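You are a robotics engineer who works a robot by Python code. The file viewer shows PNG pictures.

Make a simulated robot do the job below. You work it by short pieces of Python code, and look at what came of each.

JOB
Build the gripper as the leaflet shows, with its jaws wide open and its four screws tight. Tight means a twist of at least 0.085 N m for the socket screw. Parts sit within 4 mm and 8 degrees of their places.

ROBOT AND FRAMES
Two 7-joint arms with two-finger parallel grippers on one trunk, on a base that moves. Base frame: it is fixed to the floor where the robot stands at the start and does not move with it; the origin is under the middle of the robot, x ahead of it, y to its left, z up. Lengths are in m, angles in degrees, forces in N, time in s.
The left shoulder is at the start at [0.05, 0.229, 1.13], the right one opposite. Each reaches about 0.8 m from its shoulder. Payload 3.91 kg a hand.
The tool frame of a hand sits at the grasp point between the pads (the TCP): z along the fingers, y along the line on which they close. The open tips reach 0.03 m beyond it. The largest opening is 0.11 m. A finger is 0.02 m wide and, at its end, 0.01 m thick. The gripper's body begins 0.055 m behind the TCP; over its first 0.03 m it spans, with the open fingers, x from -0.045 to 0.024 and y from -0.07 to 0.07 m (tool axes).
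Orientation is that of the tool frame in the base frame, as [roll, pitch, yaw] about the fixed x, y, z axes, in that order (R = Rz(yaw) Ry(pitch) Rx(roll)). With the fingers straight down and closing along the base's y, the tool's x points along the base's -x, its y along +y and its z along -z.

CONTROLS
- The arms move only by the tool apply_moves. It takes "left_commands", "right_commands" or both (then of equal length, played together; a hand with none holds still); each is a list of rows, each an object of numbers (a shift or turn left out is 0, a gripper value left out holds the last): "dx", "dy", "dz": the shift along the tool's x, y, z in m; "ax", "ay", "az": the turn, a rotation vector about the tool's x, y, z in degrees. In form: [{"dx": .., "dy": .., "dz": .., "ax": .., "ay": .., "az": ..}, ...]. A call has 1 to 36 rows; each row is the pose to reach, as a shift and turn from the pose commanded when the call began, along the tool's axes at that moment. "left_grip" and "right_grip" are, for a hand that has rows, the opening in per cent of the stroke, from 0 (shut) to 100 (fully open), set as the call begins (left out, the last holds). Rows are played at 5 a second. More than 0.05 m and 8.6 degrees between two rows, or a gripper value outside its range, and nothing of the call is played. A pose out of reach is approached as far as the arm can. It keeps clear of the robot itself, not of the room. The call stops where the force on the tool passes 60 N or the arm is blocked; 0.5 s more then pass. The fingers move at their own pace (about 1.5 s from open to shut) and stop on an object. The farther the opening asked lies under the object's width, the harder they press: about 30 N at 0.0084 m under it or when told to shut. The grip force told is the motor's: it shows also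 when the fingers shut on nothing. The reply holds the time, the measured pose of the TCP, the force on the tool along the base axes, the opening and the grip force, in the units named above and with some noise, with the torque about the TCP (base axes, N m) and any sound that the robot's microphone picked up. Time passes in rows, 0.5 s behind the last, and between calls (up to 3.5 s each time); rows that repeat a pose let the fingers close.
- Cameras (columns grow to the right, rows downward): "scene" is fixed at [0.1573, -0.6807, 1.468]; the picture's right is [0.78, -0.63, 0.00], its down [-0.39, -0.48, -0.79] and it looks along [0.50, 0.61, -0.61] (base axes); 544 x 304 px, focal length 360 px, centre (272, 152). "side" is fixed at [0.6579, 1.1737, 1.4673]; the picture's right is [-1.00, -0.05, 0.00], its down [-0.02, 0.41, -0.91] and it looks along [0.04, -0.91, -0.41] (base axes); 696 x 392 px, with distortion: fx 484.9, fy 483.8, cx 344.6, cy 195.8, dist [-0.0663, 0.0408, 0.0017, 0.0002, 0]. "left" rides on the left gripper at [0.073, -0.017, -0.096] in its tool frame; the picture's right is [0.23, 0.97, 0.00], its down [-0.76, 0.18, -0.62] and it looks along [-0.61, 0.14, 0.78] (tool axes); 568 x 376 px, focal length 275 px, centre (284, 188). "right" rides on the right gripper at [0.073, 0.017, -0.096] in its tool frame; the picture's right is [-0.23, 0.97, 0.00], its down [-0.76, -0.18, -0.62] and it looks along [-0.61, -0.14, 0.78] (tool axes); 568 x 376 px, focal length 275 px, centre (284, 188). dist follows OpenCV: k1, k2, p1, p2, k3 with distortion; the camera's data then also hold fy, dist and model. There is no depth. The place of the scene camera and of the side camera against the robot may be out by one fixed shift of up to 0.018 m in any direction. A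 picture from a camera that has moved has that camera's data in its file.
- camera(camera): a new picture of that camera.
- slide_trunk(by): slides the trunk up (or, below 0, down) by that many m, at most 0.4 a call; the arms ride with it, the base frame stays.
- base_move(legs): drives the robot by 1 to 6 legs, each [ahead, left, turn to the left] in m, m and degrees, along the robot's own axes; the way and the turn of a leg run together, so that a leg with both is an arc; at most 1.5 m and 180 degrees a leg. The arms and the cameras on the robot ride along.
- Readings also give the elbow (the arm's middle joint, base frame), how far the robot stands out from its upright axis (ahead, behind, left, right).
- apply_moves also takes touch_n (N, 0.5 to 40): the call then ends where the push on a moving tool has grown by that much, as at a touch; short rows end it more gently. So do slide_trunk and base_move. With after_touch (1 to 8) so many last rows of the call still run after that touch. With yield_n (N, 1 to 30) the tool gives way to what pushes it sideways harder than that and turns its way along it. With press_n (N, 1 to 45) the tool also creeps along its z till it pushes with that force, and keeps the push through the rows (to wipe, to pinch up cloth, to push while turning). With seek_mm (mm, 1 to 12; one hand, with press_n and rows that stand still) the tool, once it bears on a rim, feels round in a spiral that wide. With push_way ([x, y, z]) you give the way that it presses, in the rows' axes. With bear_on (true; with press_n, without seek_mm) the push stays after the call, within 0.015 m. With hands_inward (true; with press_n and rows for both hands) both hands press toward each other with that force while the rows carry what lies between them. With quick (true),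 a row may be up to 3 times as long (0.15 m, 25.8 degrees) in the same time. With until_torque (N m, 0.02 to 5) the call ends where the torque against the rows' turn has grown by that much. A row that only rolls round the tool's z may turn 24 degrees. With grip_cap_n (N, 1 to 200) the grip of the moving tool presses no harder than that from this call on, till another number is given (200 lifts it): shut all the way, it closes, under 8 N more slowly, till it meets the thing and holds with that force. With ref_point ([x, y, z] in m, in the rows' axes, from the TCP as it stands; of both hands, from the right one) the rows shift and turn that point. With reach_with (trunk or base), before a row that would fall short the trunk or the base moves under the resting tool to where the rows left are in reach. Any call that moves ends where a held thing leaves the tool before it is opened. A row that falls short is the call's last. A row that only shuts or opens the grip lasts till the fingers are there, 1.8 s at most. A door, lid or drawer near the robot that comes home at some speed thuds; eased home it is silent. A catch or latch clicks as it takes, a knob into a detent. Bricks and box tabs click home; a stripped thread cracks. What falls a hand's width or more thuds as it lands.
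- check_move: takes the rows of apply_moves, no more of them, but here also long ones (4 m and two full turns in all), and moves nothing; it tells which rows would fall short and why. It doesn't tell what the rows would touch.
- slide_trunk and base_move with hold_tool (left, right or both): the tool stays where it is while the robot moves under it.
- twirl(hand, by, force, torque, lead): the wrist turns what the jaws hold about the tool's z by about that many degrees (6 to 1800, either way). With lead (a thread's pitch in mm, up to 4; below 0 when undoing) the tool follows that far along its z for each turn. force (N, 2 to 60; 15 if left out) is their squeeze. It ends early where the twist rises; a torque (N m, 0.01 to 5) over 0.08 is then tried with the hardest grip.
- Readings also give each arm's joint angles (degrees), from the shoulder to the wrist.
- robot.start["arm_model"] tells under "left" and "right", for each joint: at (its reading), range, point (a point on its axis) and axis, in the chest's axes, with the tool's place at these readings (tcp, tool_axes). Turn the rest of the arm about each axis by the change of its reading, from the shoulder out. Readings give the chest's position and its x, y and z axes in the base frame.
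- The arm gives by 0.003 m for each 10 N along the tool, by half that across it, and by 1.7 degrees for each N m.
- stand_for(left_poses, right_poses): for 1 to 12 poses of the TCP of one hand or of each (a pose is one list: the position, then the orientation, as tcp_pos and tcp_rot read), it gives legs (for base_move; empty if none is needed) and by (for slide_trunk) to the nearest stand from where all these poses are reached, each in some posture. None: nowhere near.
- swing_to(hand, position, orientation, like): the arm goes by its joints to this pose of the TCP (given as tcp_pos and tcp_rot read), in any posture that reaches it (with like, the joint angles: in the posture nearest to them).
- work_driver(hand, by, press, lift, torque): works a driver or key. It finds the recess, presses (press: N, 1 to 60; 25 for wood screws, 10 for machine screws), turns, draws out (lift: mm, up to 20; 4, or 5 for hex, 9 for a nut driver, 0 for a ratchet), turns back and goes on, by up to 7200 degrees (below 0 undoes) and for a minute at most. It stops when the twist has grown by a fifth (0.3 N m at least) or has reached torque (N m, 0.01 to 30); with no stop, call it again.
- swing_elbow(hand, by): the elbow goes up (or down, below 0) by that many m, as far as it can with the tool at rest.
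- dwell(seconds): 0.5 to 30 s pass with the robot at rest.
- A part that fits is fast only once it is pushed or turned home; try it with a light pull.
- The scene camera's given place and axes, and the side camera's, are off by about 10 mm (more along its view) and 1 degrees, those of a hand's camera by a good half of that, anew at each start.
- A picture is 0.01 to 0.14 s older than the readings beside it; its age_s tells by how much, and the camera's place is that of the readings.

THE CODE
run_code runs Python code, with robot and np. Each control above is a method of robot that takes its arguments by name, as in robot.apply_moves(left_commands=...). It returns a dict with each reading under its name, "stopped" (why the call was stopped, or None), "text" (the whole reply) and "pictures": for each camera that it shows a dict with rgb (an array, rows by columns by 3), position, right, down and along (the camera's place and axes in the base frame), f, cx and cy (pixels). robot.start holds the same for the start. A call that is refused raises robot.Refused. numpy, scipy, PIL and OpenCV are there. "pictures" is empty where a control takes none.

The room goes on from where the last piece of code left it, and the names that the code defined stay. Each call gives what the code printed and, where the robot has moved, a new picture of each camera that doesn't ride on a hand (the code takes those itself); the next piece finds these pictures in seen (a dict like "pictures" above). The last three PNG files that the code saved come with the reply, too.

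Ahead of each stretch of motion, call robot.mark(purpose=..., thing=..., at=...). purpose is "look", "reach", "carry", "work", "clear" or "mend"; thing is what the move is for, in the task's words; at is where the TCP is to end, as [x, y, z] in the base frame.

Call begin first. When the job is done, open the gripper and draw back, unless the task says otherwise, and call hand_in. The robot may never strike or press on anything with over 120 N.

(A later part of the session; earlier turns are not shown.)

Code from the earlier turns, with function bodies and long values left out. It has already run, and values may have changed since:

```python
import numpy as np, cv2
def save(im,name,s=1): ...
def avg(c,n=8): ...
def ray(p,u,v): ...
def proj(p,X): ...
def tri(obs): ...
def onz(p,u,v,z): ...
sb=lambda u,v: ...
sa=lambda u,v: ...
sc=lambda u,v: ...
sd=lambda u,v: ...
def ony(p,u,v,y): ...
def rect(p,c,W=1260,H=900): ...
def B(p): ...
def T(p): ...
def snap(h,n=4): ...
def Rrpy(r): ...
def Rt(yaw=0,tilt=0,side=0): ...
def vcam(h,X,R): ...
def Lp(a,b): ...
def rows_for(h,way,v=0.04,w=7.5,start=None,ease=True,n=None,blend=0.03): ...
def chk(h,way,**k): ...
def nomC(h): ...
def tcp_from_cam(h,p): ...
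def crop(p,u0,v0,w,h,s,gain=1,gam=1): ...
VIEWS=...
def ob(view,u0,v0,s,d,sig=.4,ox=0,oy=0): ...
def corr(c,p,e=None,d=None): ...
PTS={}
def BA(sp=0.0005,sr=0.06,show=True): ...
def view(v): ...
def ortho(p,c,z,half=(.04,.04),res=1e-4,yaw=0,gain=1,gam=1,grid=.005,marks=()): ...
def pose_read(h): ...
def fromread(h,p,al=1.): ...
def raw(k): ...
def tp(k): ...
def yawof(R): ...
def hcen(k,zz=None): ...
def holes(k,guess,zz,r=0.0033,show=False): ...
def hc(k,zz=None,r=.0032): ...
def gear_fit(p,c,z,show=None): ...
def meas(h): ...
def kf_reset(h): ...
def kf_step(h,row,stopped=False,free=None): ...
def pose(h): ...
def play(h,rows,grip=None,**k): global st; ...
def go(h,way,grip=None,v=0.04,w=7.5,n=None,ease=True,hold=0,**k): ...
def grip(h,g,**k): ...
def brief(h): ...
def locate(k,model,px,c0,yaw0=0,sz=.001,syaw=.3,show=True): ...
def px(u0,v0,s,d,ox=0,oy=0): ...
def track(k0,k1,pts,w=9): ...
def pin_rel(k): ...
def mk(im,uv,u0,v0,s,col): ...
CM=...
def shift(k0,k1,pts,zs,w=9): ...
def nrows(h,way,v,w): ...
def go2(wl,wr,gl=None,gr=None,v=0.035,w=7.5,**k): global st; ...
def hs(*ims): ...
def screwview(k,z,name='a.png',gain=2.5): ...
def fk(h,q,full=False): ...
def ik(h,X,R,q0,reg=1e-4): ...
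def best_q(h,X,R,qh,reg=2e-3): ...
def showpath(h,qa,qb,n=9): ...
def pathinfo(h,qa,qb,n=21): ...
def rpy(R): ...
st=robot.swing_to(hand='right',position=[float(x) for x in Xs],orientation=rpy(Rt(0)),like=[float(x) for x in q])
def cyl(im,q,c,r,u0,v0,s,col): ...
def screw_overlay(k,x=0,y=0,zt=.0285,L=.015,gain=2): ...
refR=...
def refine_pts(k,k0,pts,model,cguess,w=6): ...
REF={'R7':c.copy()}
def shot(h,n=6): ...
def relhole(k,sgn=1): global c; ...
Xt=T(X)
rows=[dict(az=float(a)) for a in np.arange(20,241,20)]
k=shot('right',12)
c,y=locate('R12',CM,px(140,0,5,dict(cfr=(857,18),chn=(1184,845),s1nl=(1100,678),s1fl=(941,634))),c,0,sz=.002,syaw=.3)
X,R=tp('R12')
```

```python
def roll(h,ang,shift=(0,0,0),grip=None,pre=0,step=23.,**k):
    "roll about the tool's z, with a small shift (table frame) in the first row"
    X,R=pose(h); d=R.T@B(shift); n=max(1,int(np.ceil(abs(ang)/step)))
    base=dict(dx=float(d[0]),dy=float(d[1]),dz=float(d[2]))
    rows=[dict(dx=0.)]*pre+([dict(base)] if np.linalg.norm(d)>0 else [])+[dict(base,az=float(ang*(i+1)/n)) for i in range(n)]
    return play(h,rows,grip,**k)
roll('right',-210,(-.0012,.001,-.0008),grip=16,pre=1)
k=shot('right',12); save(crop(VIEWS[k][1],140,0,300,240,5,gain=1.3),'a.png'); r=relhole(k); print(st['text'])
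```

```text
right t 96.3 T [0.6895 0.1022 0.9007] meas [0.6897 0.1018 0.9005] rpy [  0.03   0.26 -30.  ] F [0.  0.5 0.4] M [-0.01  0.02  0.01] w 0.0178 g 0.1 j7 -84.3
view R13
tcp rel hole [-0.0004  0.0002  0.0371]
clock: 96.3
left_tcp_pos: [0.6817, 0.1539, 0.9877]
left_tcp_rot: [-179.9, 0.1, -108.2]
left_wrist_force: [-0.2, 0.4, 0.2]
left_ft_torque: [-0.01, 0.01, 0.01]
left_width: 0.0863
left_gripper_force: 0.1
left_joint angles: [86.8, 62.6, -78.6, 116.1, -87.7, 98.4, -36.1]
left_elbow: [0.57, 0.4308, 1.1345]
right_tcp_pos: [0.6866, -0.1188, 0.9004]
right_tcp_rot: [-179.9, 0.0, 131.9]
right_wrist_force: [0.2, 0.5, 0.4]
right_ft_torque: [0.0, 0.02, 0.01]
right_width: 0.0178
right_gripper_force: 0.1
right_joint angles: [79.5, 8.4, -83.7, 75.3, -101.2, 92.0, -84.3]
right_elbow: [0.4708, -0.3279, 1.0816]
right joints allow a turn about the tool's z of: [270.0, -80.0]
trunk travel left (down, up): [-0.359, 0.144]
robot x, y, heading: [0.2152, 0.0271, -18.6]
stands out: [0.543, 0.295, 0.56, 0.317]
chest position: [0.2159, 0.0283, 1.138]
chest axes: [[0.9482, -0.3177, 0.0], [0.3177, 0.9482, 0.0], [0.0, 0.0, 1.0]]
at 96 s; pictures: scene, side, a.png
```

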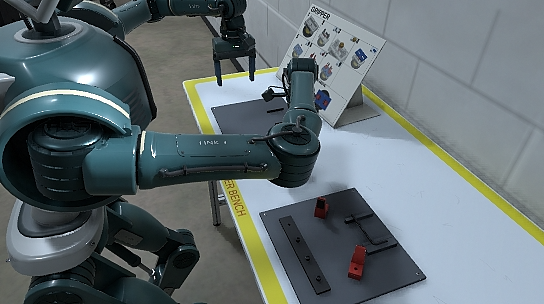

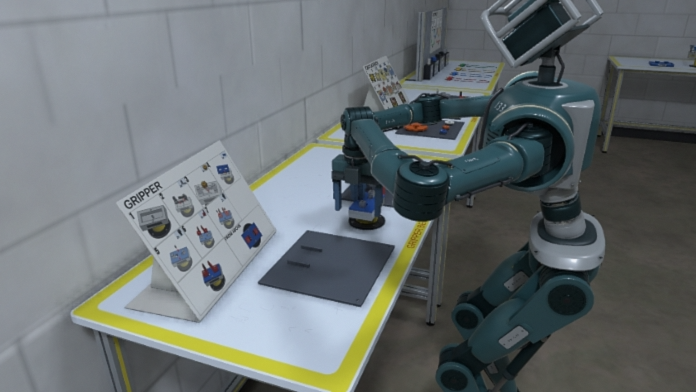

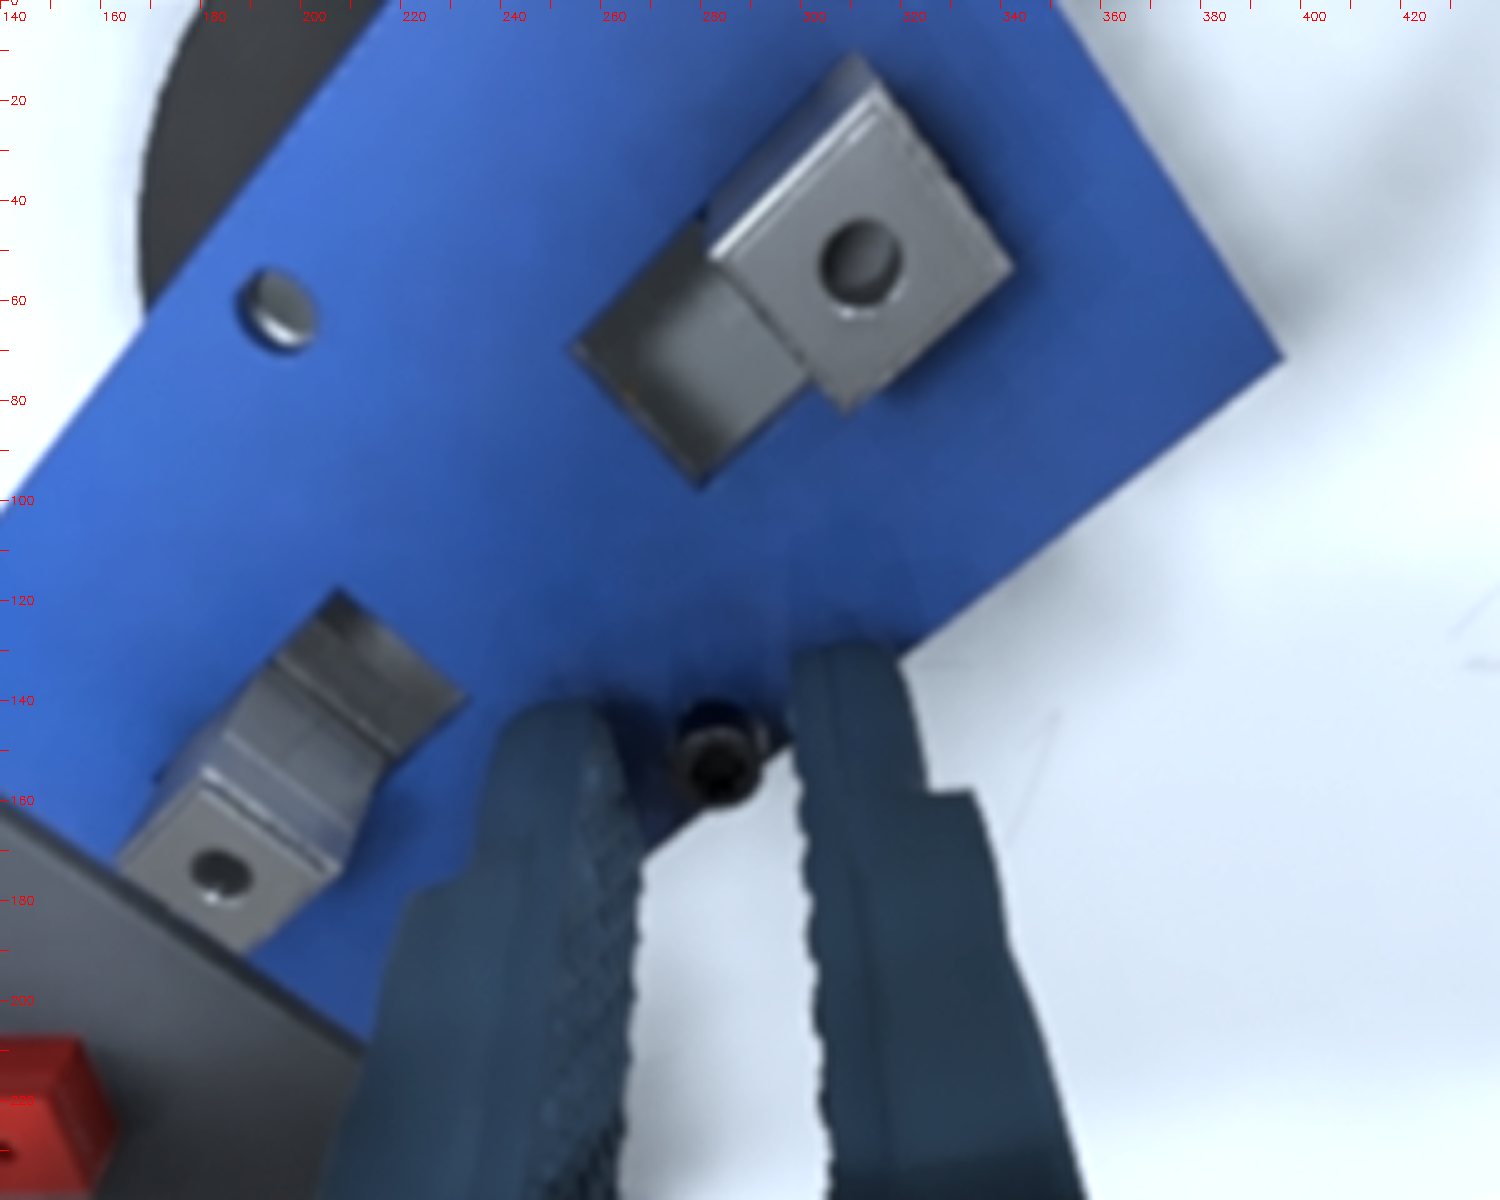

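```python
grip('right',0,grip_cap_n=200)
st=robot.twirl(hand='right',by=1800,force=15,torque=0.2,lead=0.8)
kf_reset('right'); brief('right'); print(st['stopped'])
k=shot('right',12); save(crop(VIEWS[k][1],140,0,300,240,5,gain=1.3),'a.png')
```

```text
right t 97.1 T [0.6895 0.1022 0.9007] meas [0.6898 0.1019 0.9008] rpy [  0.03   0.26 -30.  ] F [ 1.2  0.9 -0.6] M [-0.02 -0.01  0.01] w 0.0092 g 29.8 j7 -84.3
right t 168.6 T [0.6901 0.1028 0.8974] meas [0.6901 0.1028 0.8974] rpy [ -0.18   0.99 130.21] F [-0.4 -0.5  0.2] M [ 0.03 -0.03 -0.01] w 0.0168 g 0.0 j7 116.2
   ['fingers rolled: 1240.0', 'strokes: 9', 'stopped: it turns too hard, or the strokes slip, at about 0.10 N m']
it turns too hard, or the strokes slip, at about 0.10 N m
view R14
at 169 s; pictures: scene, side, a.png
```

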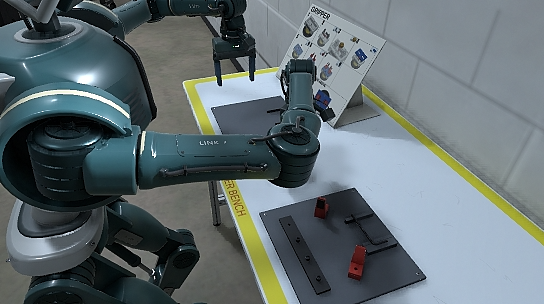

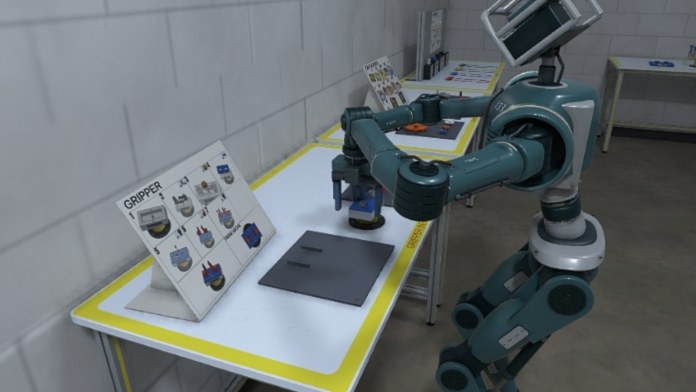

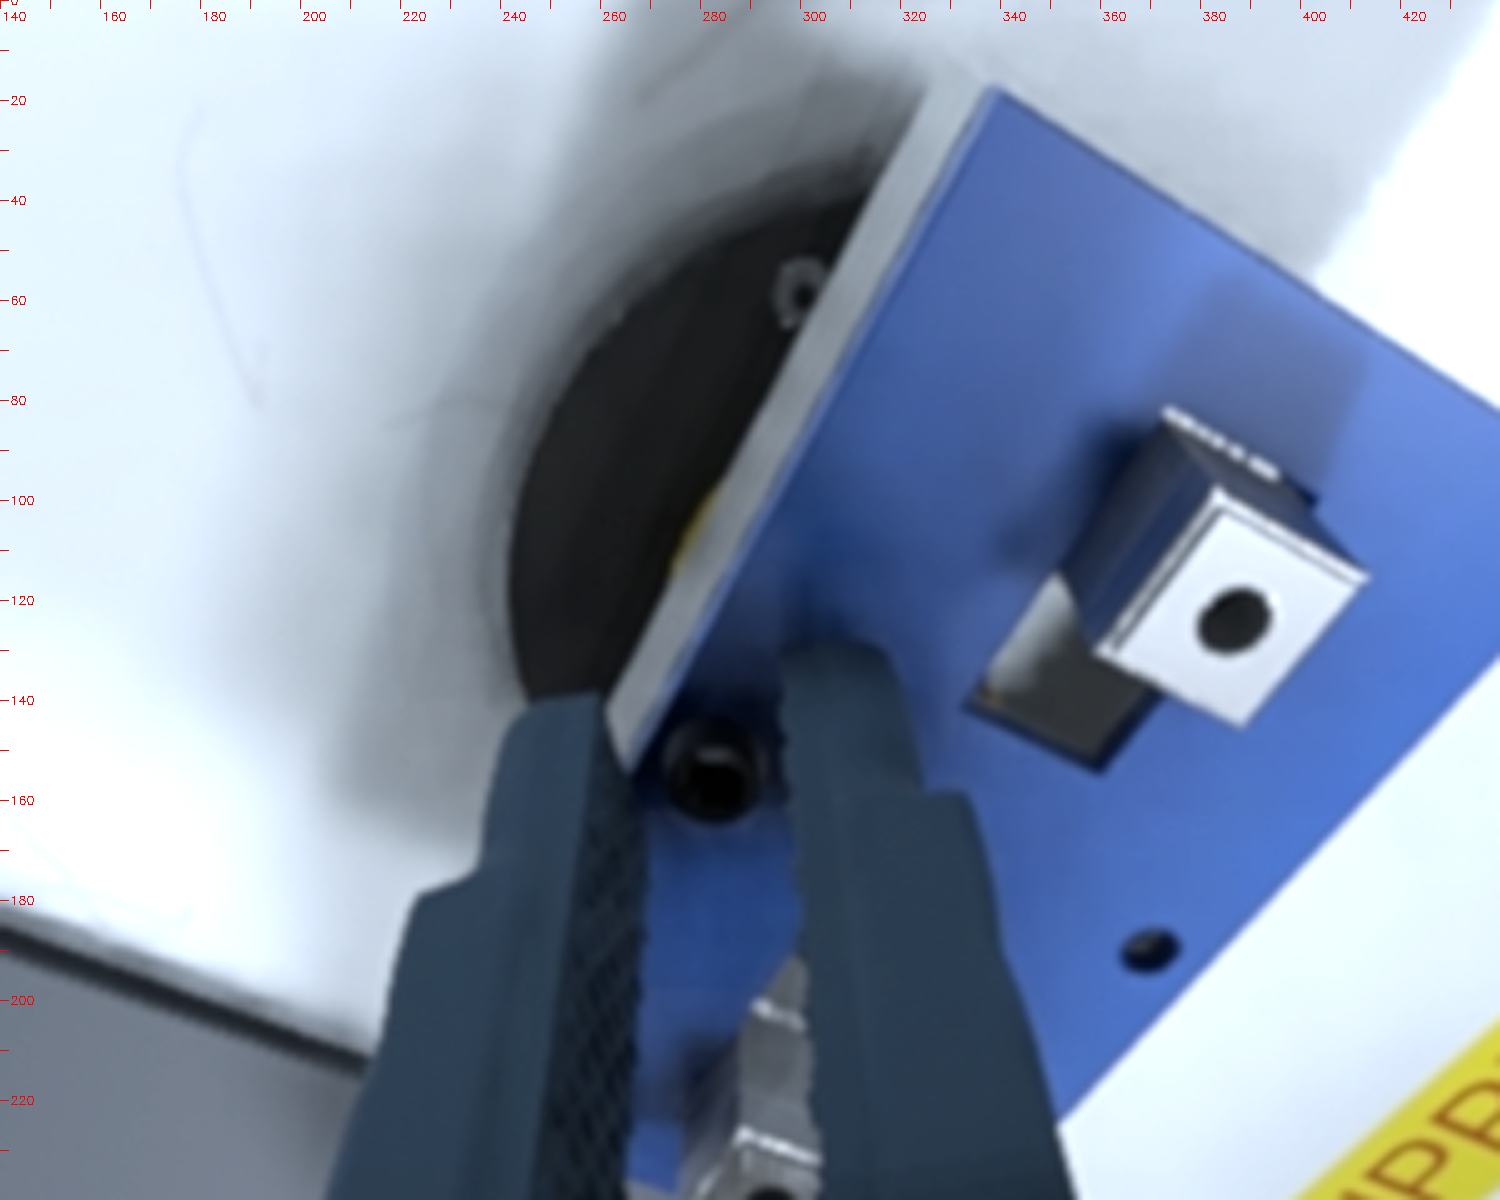

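```python
print(st['text'])
c,y=locate('R14',CM,px(140,0,5,dict(cfr=(996,88),chn=(1150,951),s1nl=(1101,776),s1fl=(960,706))),c,0,sz=.002,syaw=.3)
X,R=tp('R14'); print('tcp rel',T(X)-(c+[.02755,0,0])); c14=c.copy()
def head_overlay(k,c,zs=((0,(0,255,0)),(.005,(255,255,0)),(.008,(255,0,0))),r=.0047,gain=3,off=(.02755,0,0)):
    p=raw(k); uv=proj(p,B(c+off+np.array([0,0,.004])))[0]; u0,v0=int(uv[0])-20,int(uv[1])-22
    im=crop(VIEWS[k][1],u0,v0,40,44,18,gain=gain)
    for dz,col in zs: cyl(im,p,B(c+np.array(off)+[0,0,dz]),r,u0,v0,18,col)
    return im
VIEWS['R14'][1]['rgb']=avg('right',24)['rgb']
im14=head_overlay('R14',c14); relhole('R13'); c13=c.copy()
save(hs(head_overlay('R13',c13),im14),'a.png')
D2=avg('side'); S2=avg('scene')
save(np.hstack([crop(D2,340,175,55,55,14),crop(S2,262,125,55,55,14)]),'b.png')
```

```text
clock: 168.6
left_tcp_pos: [0.6817, 0.1539, 0.9878]
left_tcp_rot: [-179.9, 0.1, -108.2]
left_wrist_force: [-0.1, 0.0, -0.6]
left_mean force: [-0.23, -0.09, -0.03]
left_ft_torque: [-0.02, 0.0, -0.04]
left_width: 0.0863
left_gripper_force: 0.0
left_joint angles: [86.8, 62.6, -78.6, 116.1, -87.7, 98.4, -36.1]
left_elbow: [0.57, 0.4308, 1.1345]
right_tcp_pos: [0.6879, -0.1178, 0.8978]
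right_tcp_rot: [-179.9, -1.0, -68.0]
right_wrist_force: [-0.5, -0.4, 0.2]
right_mean force: [-0.08, -0.12, -0.25]
right_ft_torque: [0.02, -0.04, -0.01]
right_width: 0.0168
right_gripper_force: 0.0
right_joint angles: [79.3, 8.2, -84.2, 75.7, -102.3, 91.7, 116.2]
right_elbow: [0.4714, -0.3232, 1.0848]
trunk travel left (down, up): [-0.359, 0.144]
robot x, y, heading: [0.2152, 0.0271, -18.6]
stands out: [0.551, 0.295, 0.56, 0.315]
chest position: [0.2159, 0.0283, 1.138]
chest axes: [[0.9482, -0.3177, 0.0], [0.3177, 0.9482, 0.0], [0.0, 0.0, 1.0]]
fingers rolled: 1240.0
strokes: 9
stopped: it turns too hard, or the strokes slip, at about 0.10 N m
locate [0.6616 0.1036 0.8642 0.4235] res px {'cfr': [0.4, -0.0], 'chn': [0.1, -0.2], 's1nl': [-0.2, -0.0], 's1fl': [-0.4, 0.3]}
tcp rel [ 0.001  -0.0009  0.0332]
tcp rel hole [-0.0004  0.0003  0.0371]
at 169 s; pictures: a.png, b.png
```

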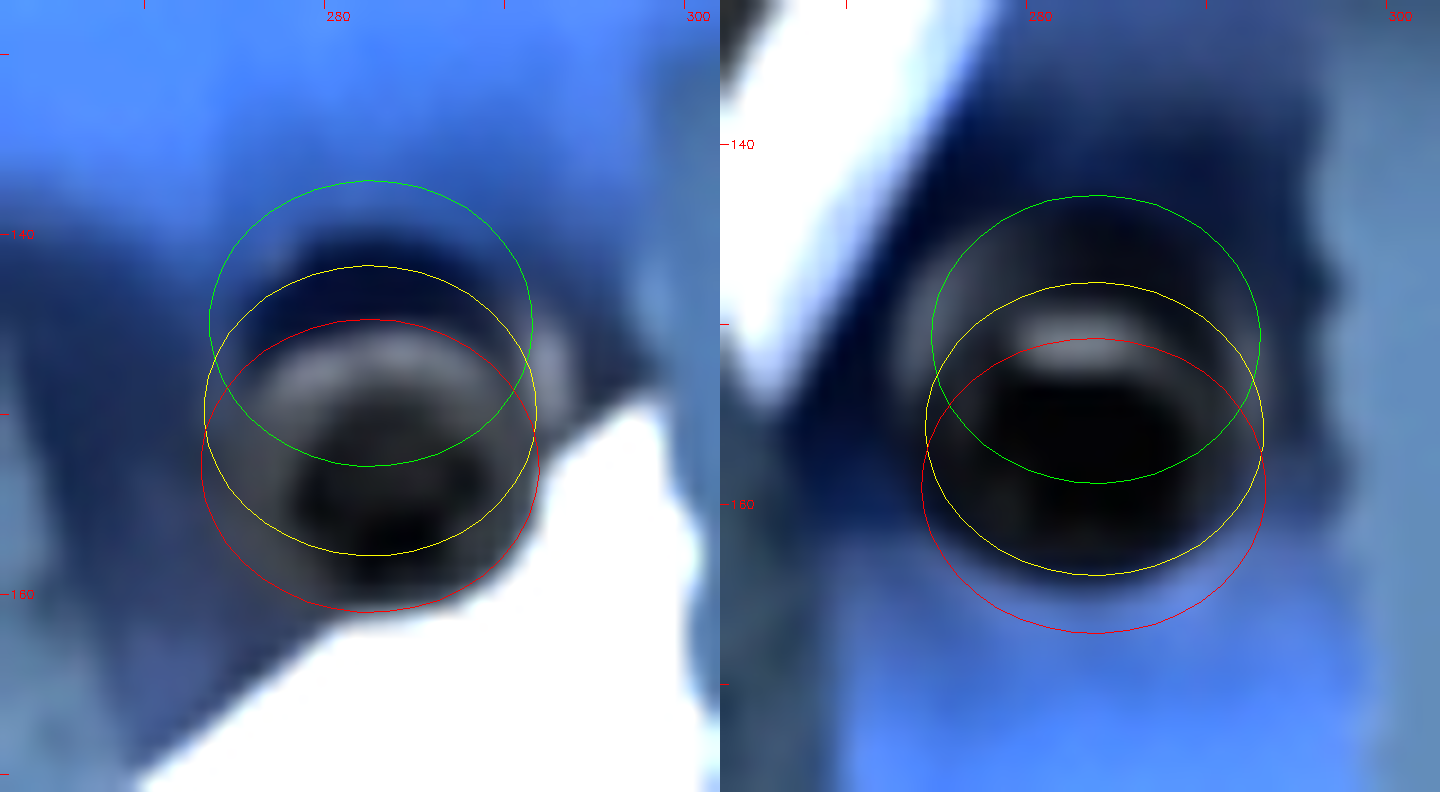

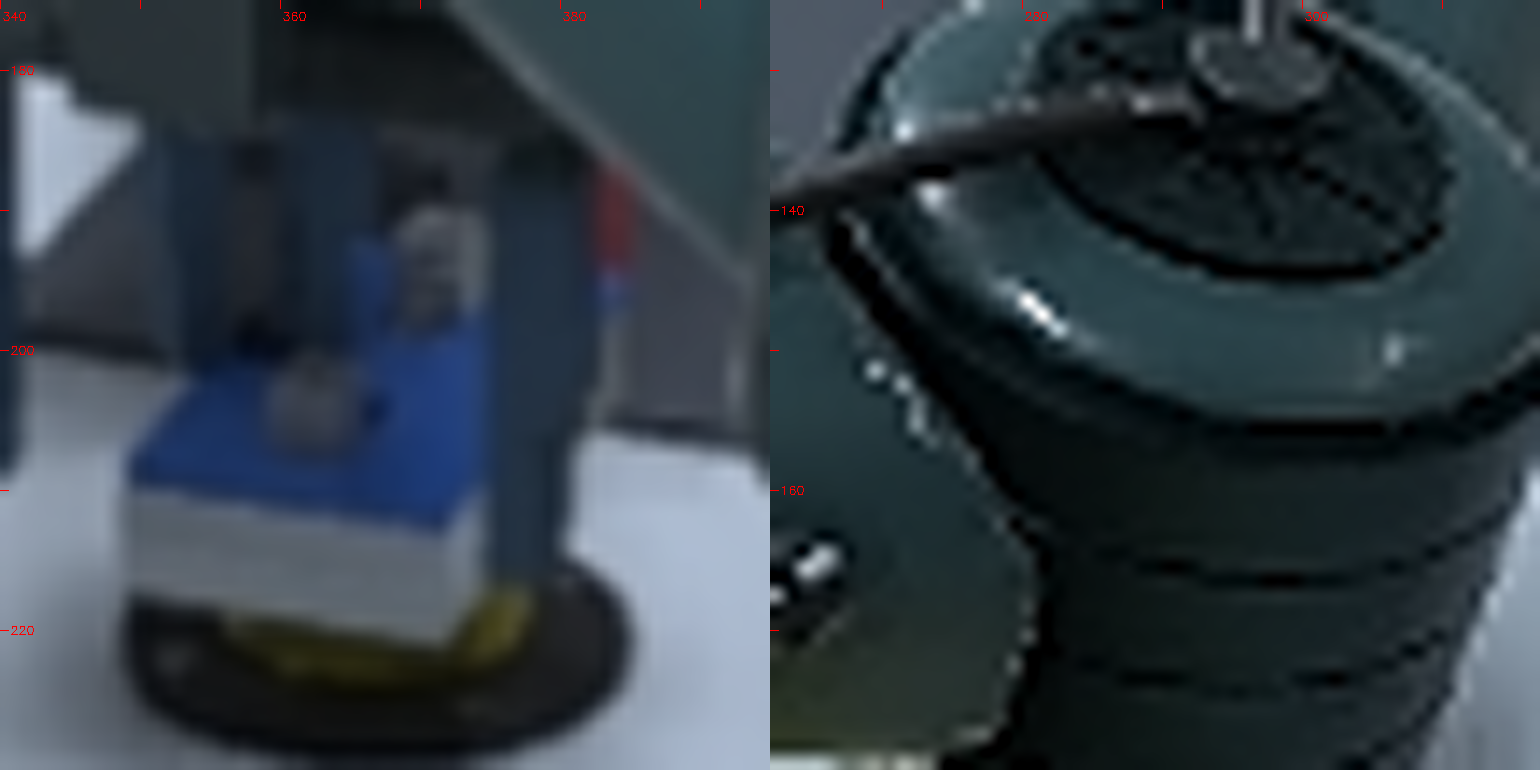

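```python
X,R=pose('right'); Xt=T(X); s2=T(PTS['s2'])+[.0006,-.0008,0]; s2[2]=0.821
way=[(B(Xt+[0,0,.03]),Rt(140)),(B([0.66,0.03,0.95]),Rt(175)),(B([0.605,-0.10,0.925]),Rt(245)),(B([s2[0],s2[1],0.868]),Rt(270))]
r=chk('right',way,v=.035,w=8)
robot.mark(purpose='reach',thing='the second screw',at=list(B([s2[0],s2[1],0.849])))
if 'every row' in r['text']:
    go('right',way,v=.035,w=8,grip=21)
    k=shot('right',12); screwview(k,0.821); save(crop(VIEWS[k][1],100,0,400,240,4,gain=1.5),'b.png')
```

```text
every row is in reach
right t 172.8 T [ 0.5942 -0.1327  0.8674] meas [ 0.5943 -0.1325  0.8671] rpy [  0.     0.01 -90.04] F [ 0.3 -0.1 -0.6] M [ 0.01 -0.02  0.02] w 0.0226 g 0.1 j7 -30.0
view R15
at 173 s; pictures: scene, side, a.png, b.png
```

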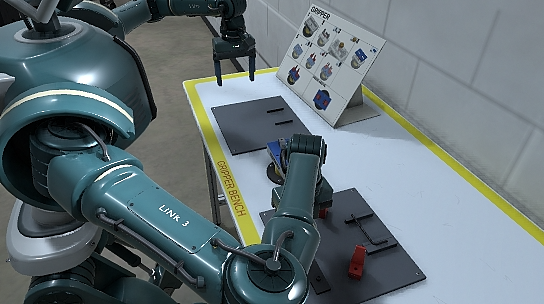

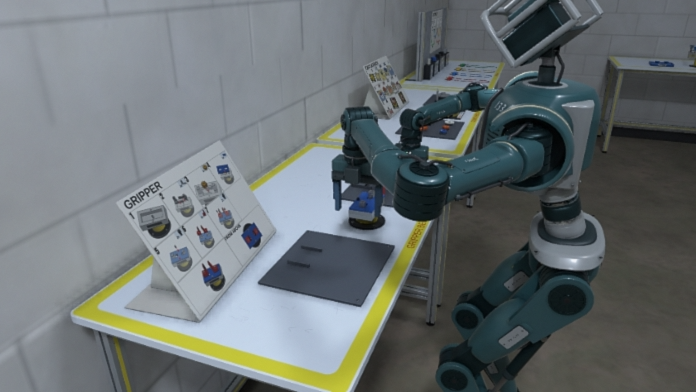

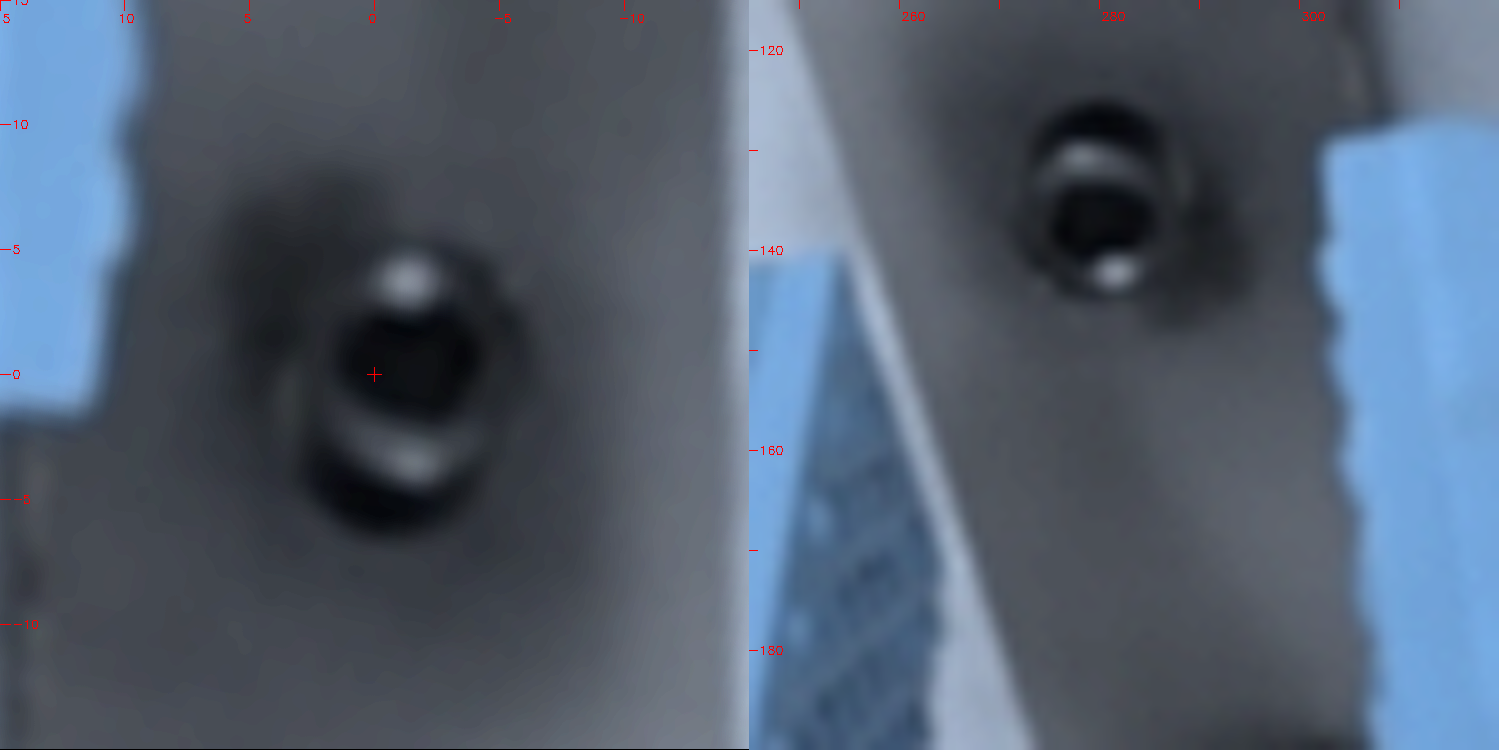

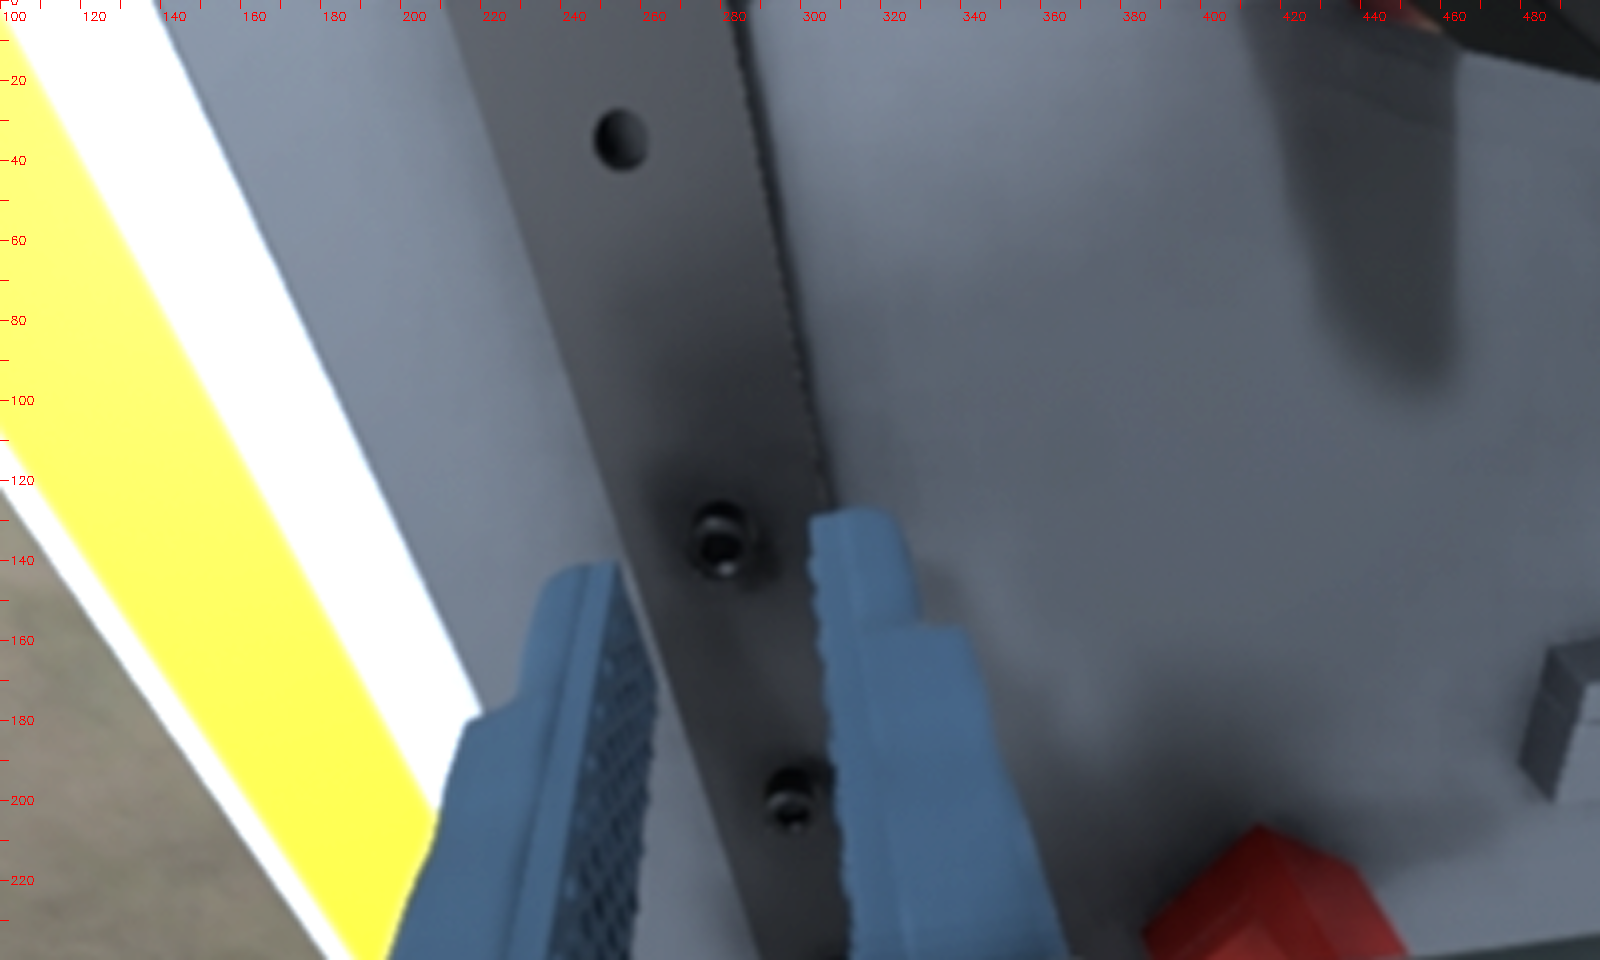

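```python
def rel(h,d,grip=None,v=.01,**k):
    "shift along the tool's axes"
    X,R=pose(h); return go(h,[(X+R@np.array(x,float),R) for x in d],grip=grip,v=v,**k)
zt=T(tp(k)[0])[2]-0.8492
rel('right',[(-.0004,-.0012,.006),(-.0004,-.0012,zt)],v=.007)
k=shot('right',12); screwview(k,0.821)
```

```text
right t 173.9 T [ 0.5927 -0.1335  0.8495] meas [ 0.5923 -0.134   0.8496] rpy [  0.01   0.07 -90.1 ] F [ 0.  -0.1  0.3] M [0.02 0.03 0.04] w 0.0226 g 0.1 j7 -29.9
view R16
at 174 s; pictures: scene, side, a.png
```

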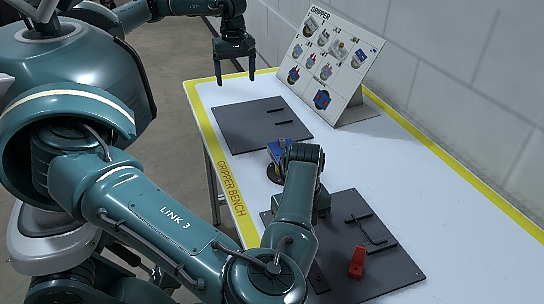

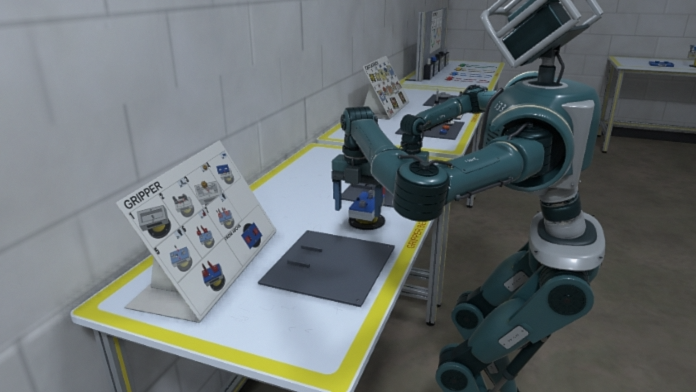

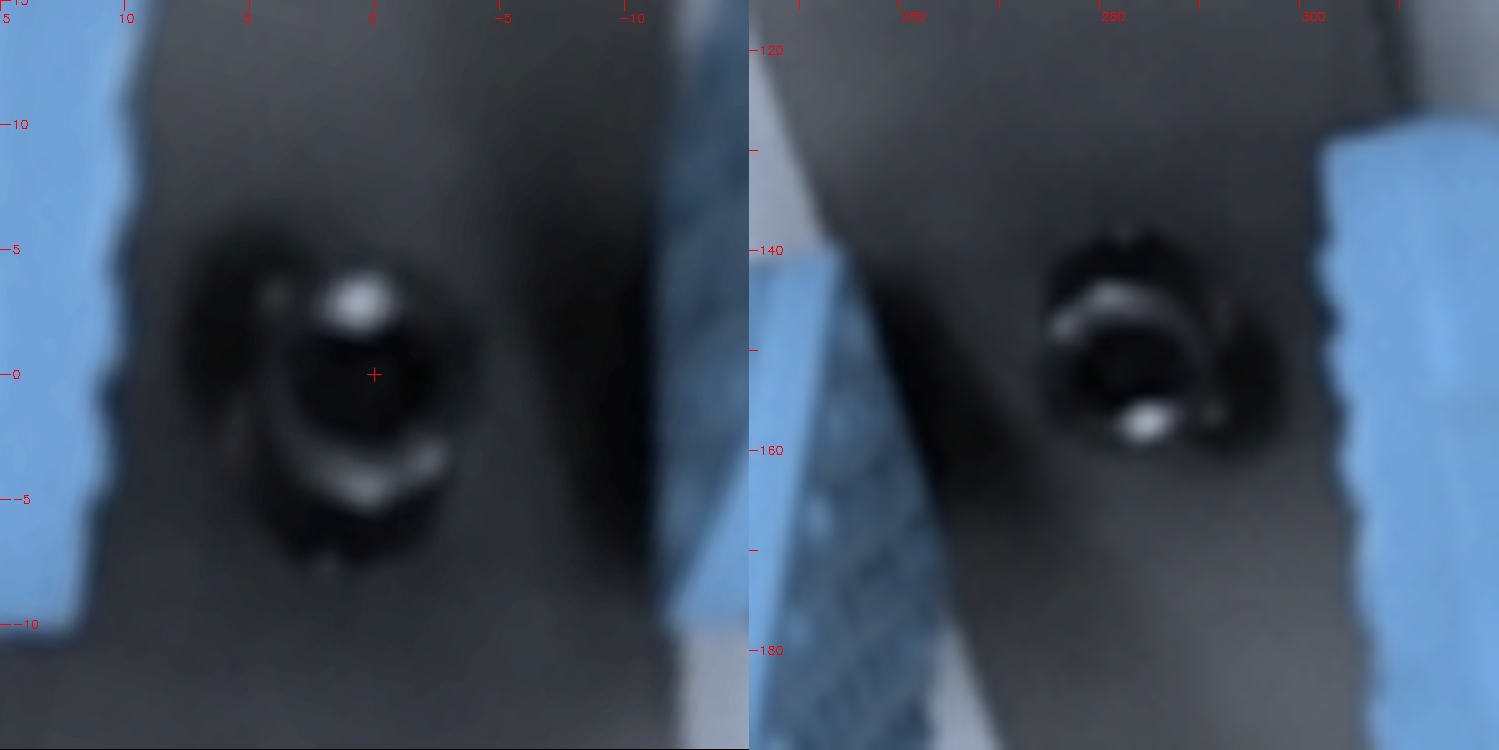

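```python
grip('right',0)
k=shot('right',12); im0=screw_overlay(k,.0006,0,.0285,.016,gain=3)
X,R=pose('right'); Xt=T(X); hn=np.array([0.6358,0.1026,0.863])
if 0.007<st['right_width']<0.011:
    robot.mark(purpose='carry',thing='the second screw',at=list(B([hn[0],hn[1],0.902])))
    way=[(B(Xt+[0,0,.014]),R),(B(Xt+[0.003,0.01,.055]),Rt(285)),(B([0.618,0.02,0.94]),Rt(335)),(B([hn[0],hn[1]-.005,0.932]),Rt(360)),(B([hn[0],hn[1],0.913]),Rt(360))]
    rows=rows_for('right',way[:1],n=2,ease=False)+[None]
    X0,R0=pose('right'); tail=rows_for('right',way,v=.03,w=8)
    rows=rows[:1]+[r_ for r_ in tail if abs(r_['dz'])>0.010]
    print(robot.check_move(right_commands=rows)['text'])
    play('right',rows)
    k=shot('right',12); save(crop(VIEWS[k][1],140,0,300,240,5,gain=1.3),'a.png'); save(hs(im0,screw_overlay(k,.0006,0,.0285,.016,gain=2)),'b.png')
    c=np.array([0.6628,0.1026,0.863]); r=relhole(k,-1)
```

```text
right t 174.7 T [ 0.5927 -0.1335  0.8495] meas [ 0.5922 -0.134   0.8495] rpy [  0.01   0.07 -90.1 ] F [ 0.9  1.1 -0.2] M [ 0.   -0.01  0.01] w 0.0086 g 30.2 j7 -29.9
view R17
every row is in reach
right t 178.2 T [0.6353 0.1037 0.9137] meas [0.635  0.1045 0.9141] rpy [0.05 0.02 0.  ] F [ 0.6  0.4 -0.1] M [-0.01 -0.01  0.01] w 0.0086 g 29.7 j7 -102.9
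view R18
tcp rel hole [-0.001   0.0016  0.051 ]
at 178 s; pictures: scene, side, a.png, b.png
```

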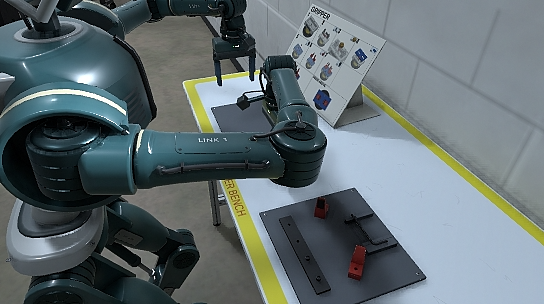

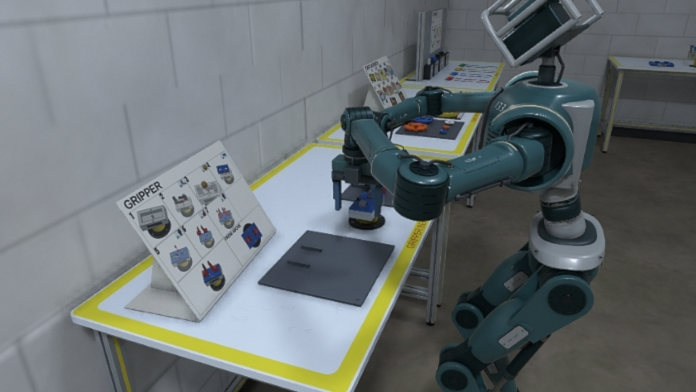

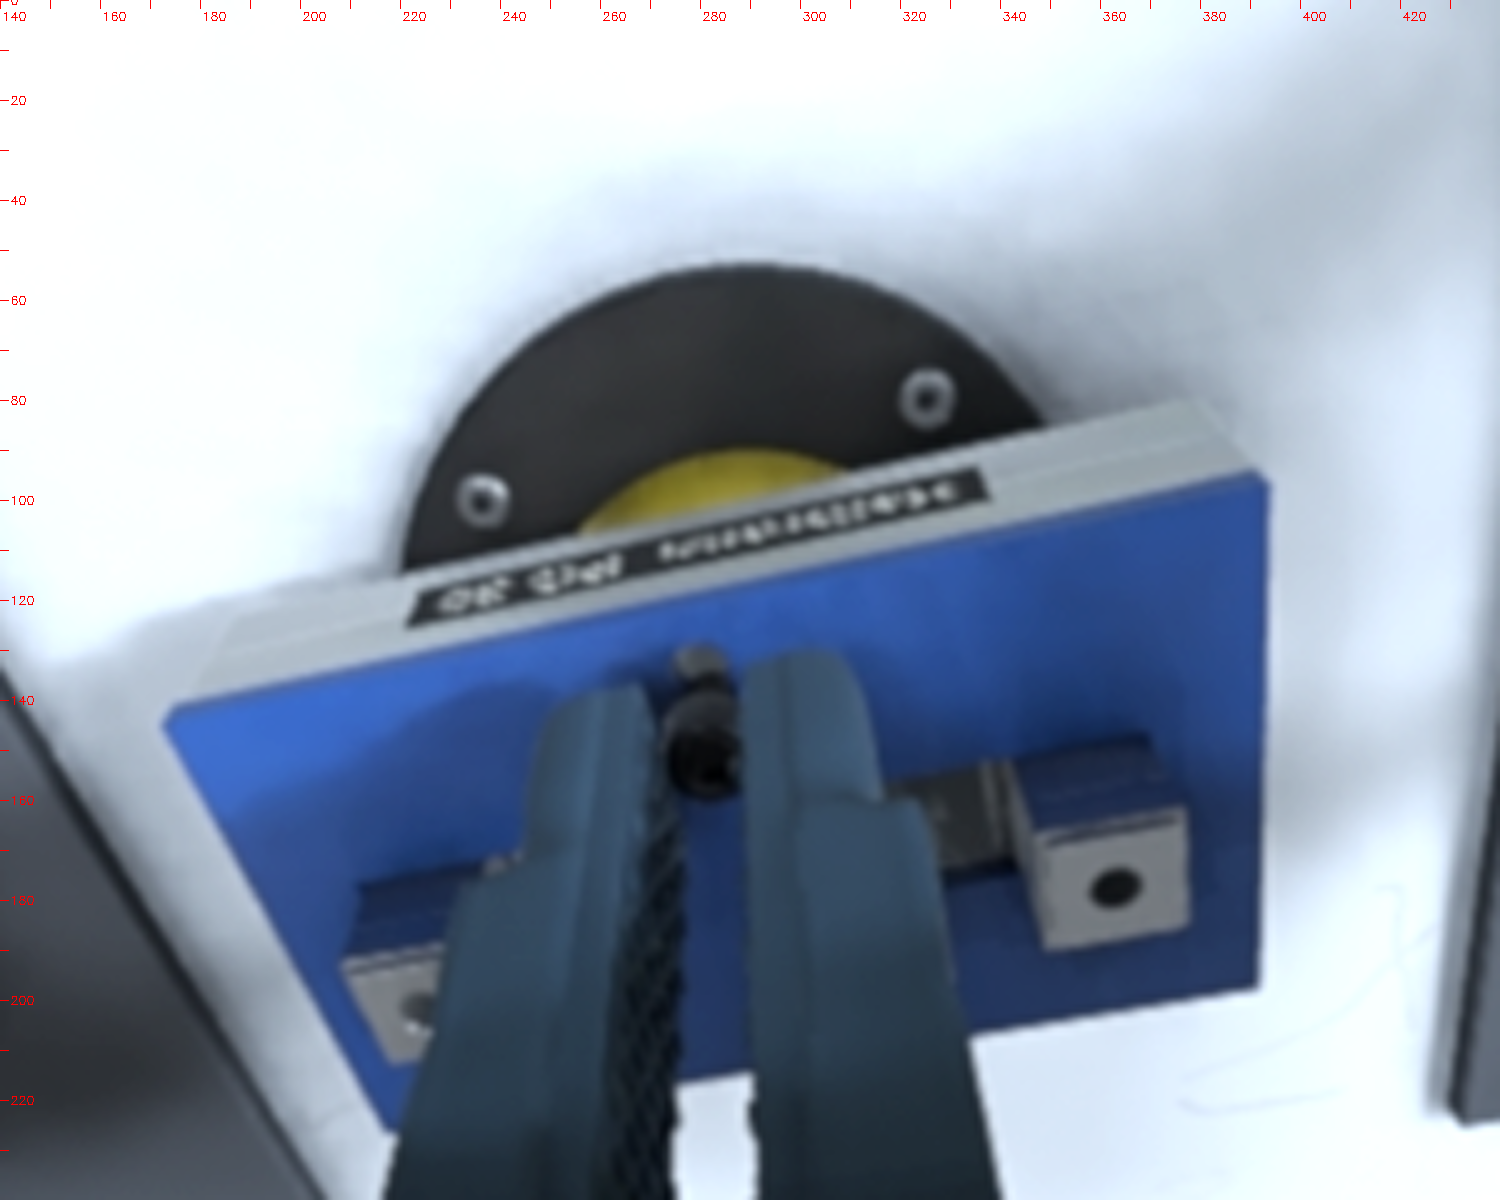

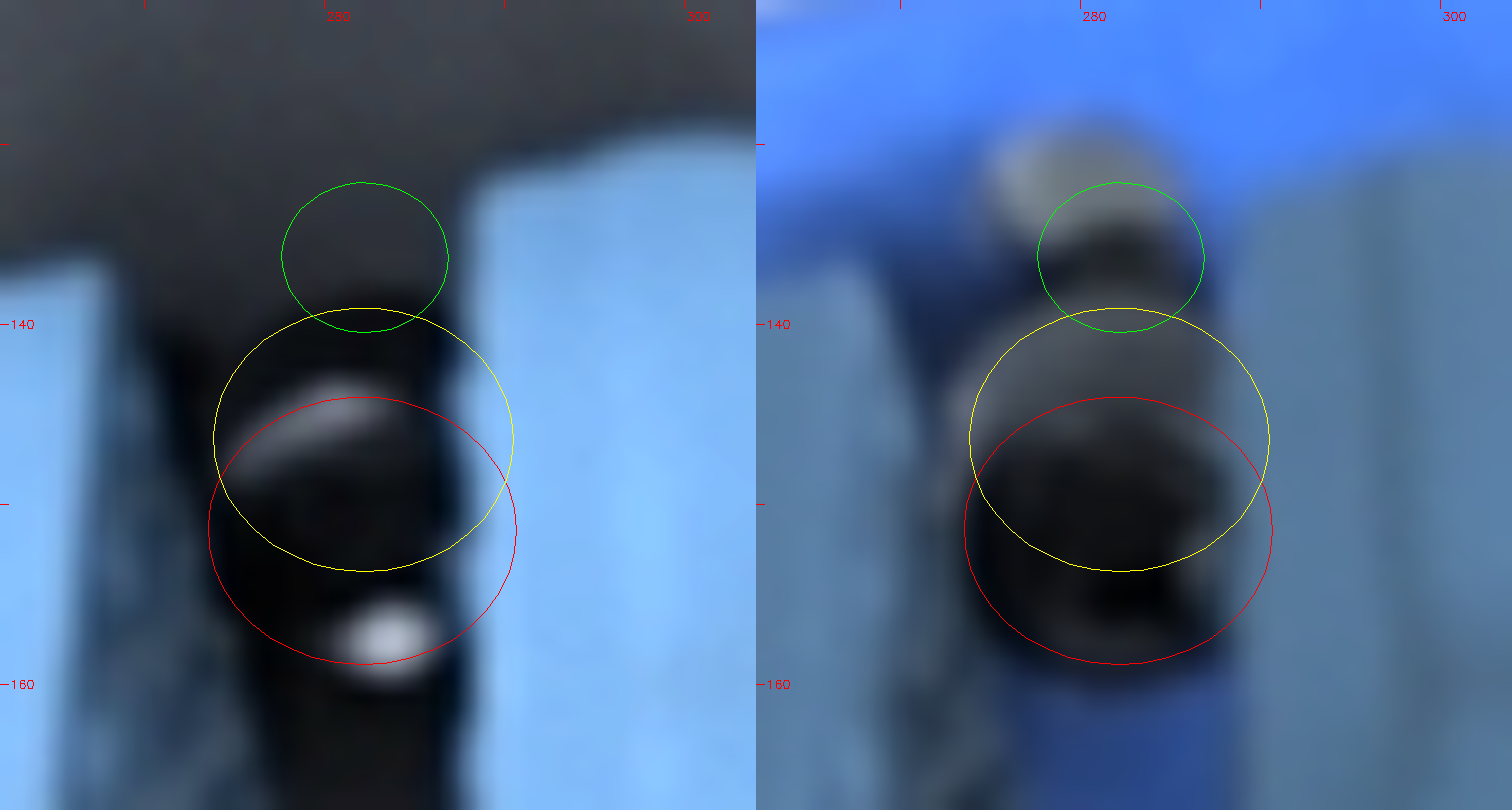

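```python
ref18=px(140,0,5,dict(cnr=(163,724),cnl=(1270,484),cfl=(1260,990),cfr=(386,1132)))
c,y=locate('R18',CM,ref18,c,0,sz=.003,syaw=.5); REF['R18']=c.copy()
r=T(tp('R18')[0])-(c+[-.02755,0,0]); print(r)
im=crop(VIEWS['R18'][1],262,120,42,45,18,gain=2); cyl(im,raw('R18'),B(c+[-.02755,0,0]),.0034,262,120,18,(0,255,255)); save(im,'a.png')
def relhole2(k,sgn=-1):
    global c
    pts=refine_pts(k,'R18',ref18,CM,c); pts.update(refine_pts(k,'R7',{n:refR[n] for n in refR if n not in pts and n!='chn'},CM,c))
    c,y=locate(k,CM,pts,c,0,sz=.003,syaw=.5); r=T(tp(k)[0])-(c+[sgn*.02755,0,0]); print('tcp rel hole',r); return r
X,R=pose('right'); Xt=T(X); d=np.array([.0002-r[0],-r[1],0]); d[:2]*=.75; print(d)
go('right',[(B(Xt+d+[0,0,-.002]),R),(B(Xt+d+[0,0,-.015]),R)],v=0.0015,touch_n=3,ease=False)
k=shot('right',12); r=relhole2(k); save(crop(VIEWS[k][1],245,105,75,75,12,gain=2),'b.png')
```

```text
locate [0.6636 0.1027 0.8632 0.0156] res px {'cnr': [-0.0, -0.3], 'cnl': [-0.0, 0.2], 'cfl': [0.0, -0.3], 'cfr': [0.1, 0.3]}
[-0.001   0.0016  0.0509]
[ 0.0009 -0.0012  0.    ]
right t 180.4 T [0.6363 0.1022 0.9038] meas [0.6365 0.1018 0.9038] rpy [ 0.14  0.01 -0.03] F [ 1.9  3.2 -1.1] M [ 0.12 -0.09  0.01] w 0.0085 g 30.0 j7 -103.1
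   ["stopped in row 9 (right hand): the force on the tool changed by as much as was asked; the commanded pose now lies on the row's line, as far along as the tool got"]
view R19
locate [ 0.6641  0.1013  0.8638 -0.0282] res px {'cnr': [-0.2, -0.5], 'cnl': [-0.1, 0.3], 'cfl': [0.1, -0.3], 'cfr': [0.3, 0.5]}
tcp rel hole [-0.0001  0.0006  0.04  ]
at 180 s; pictures: scene, side, a.png, b.png
```

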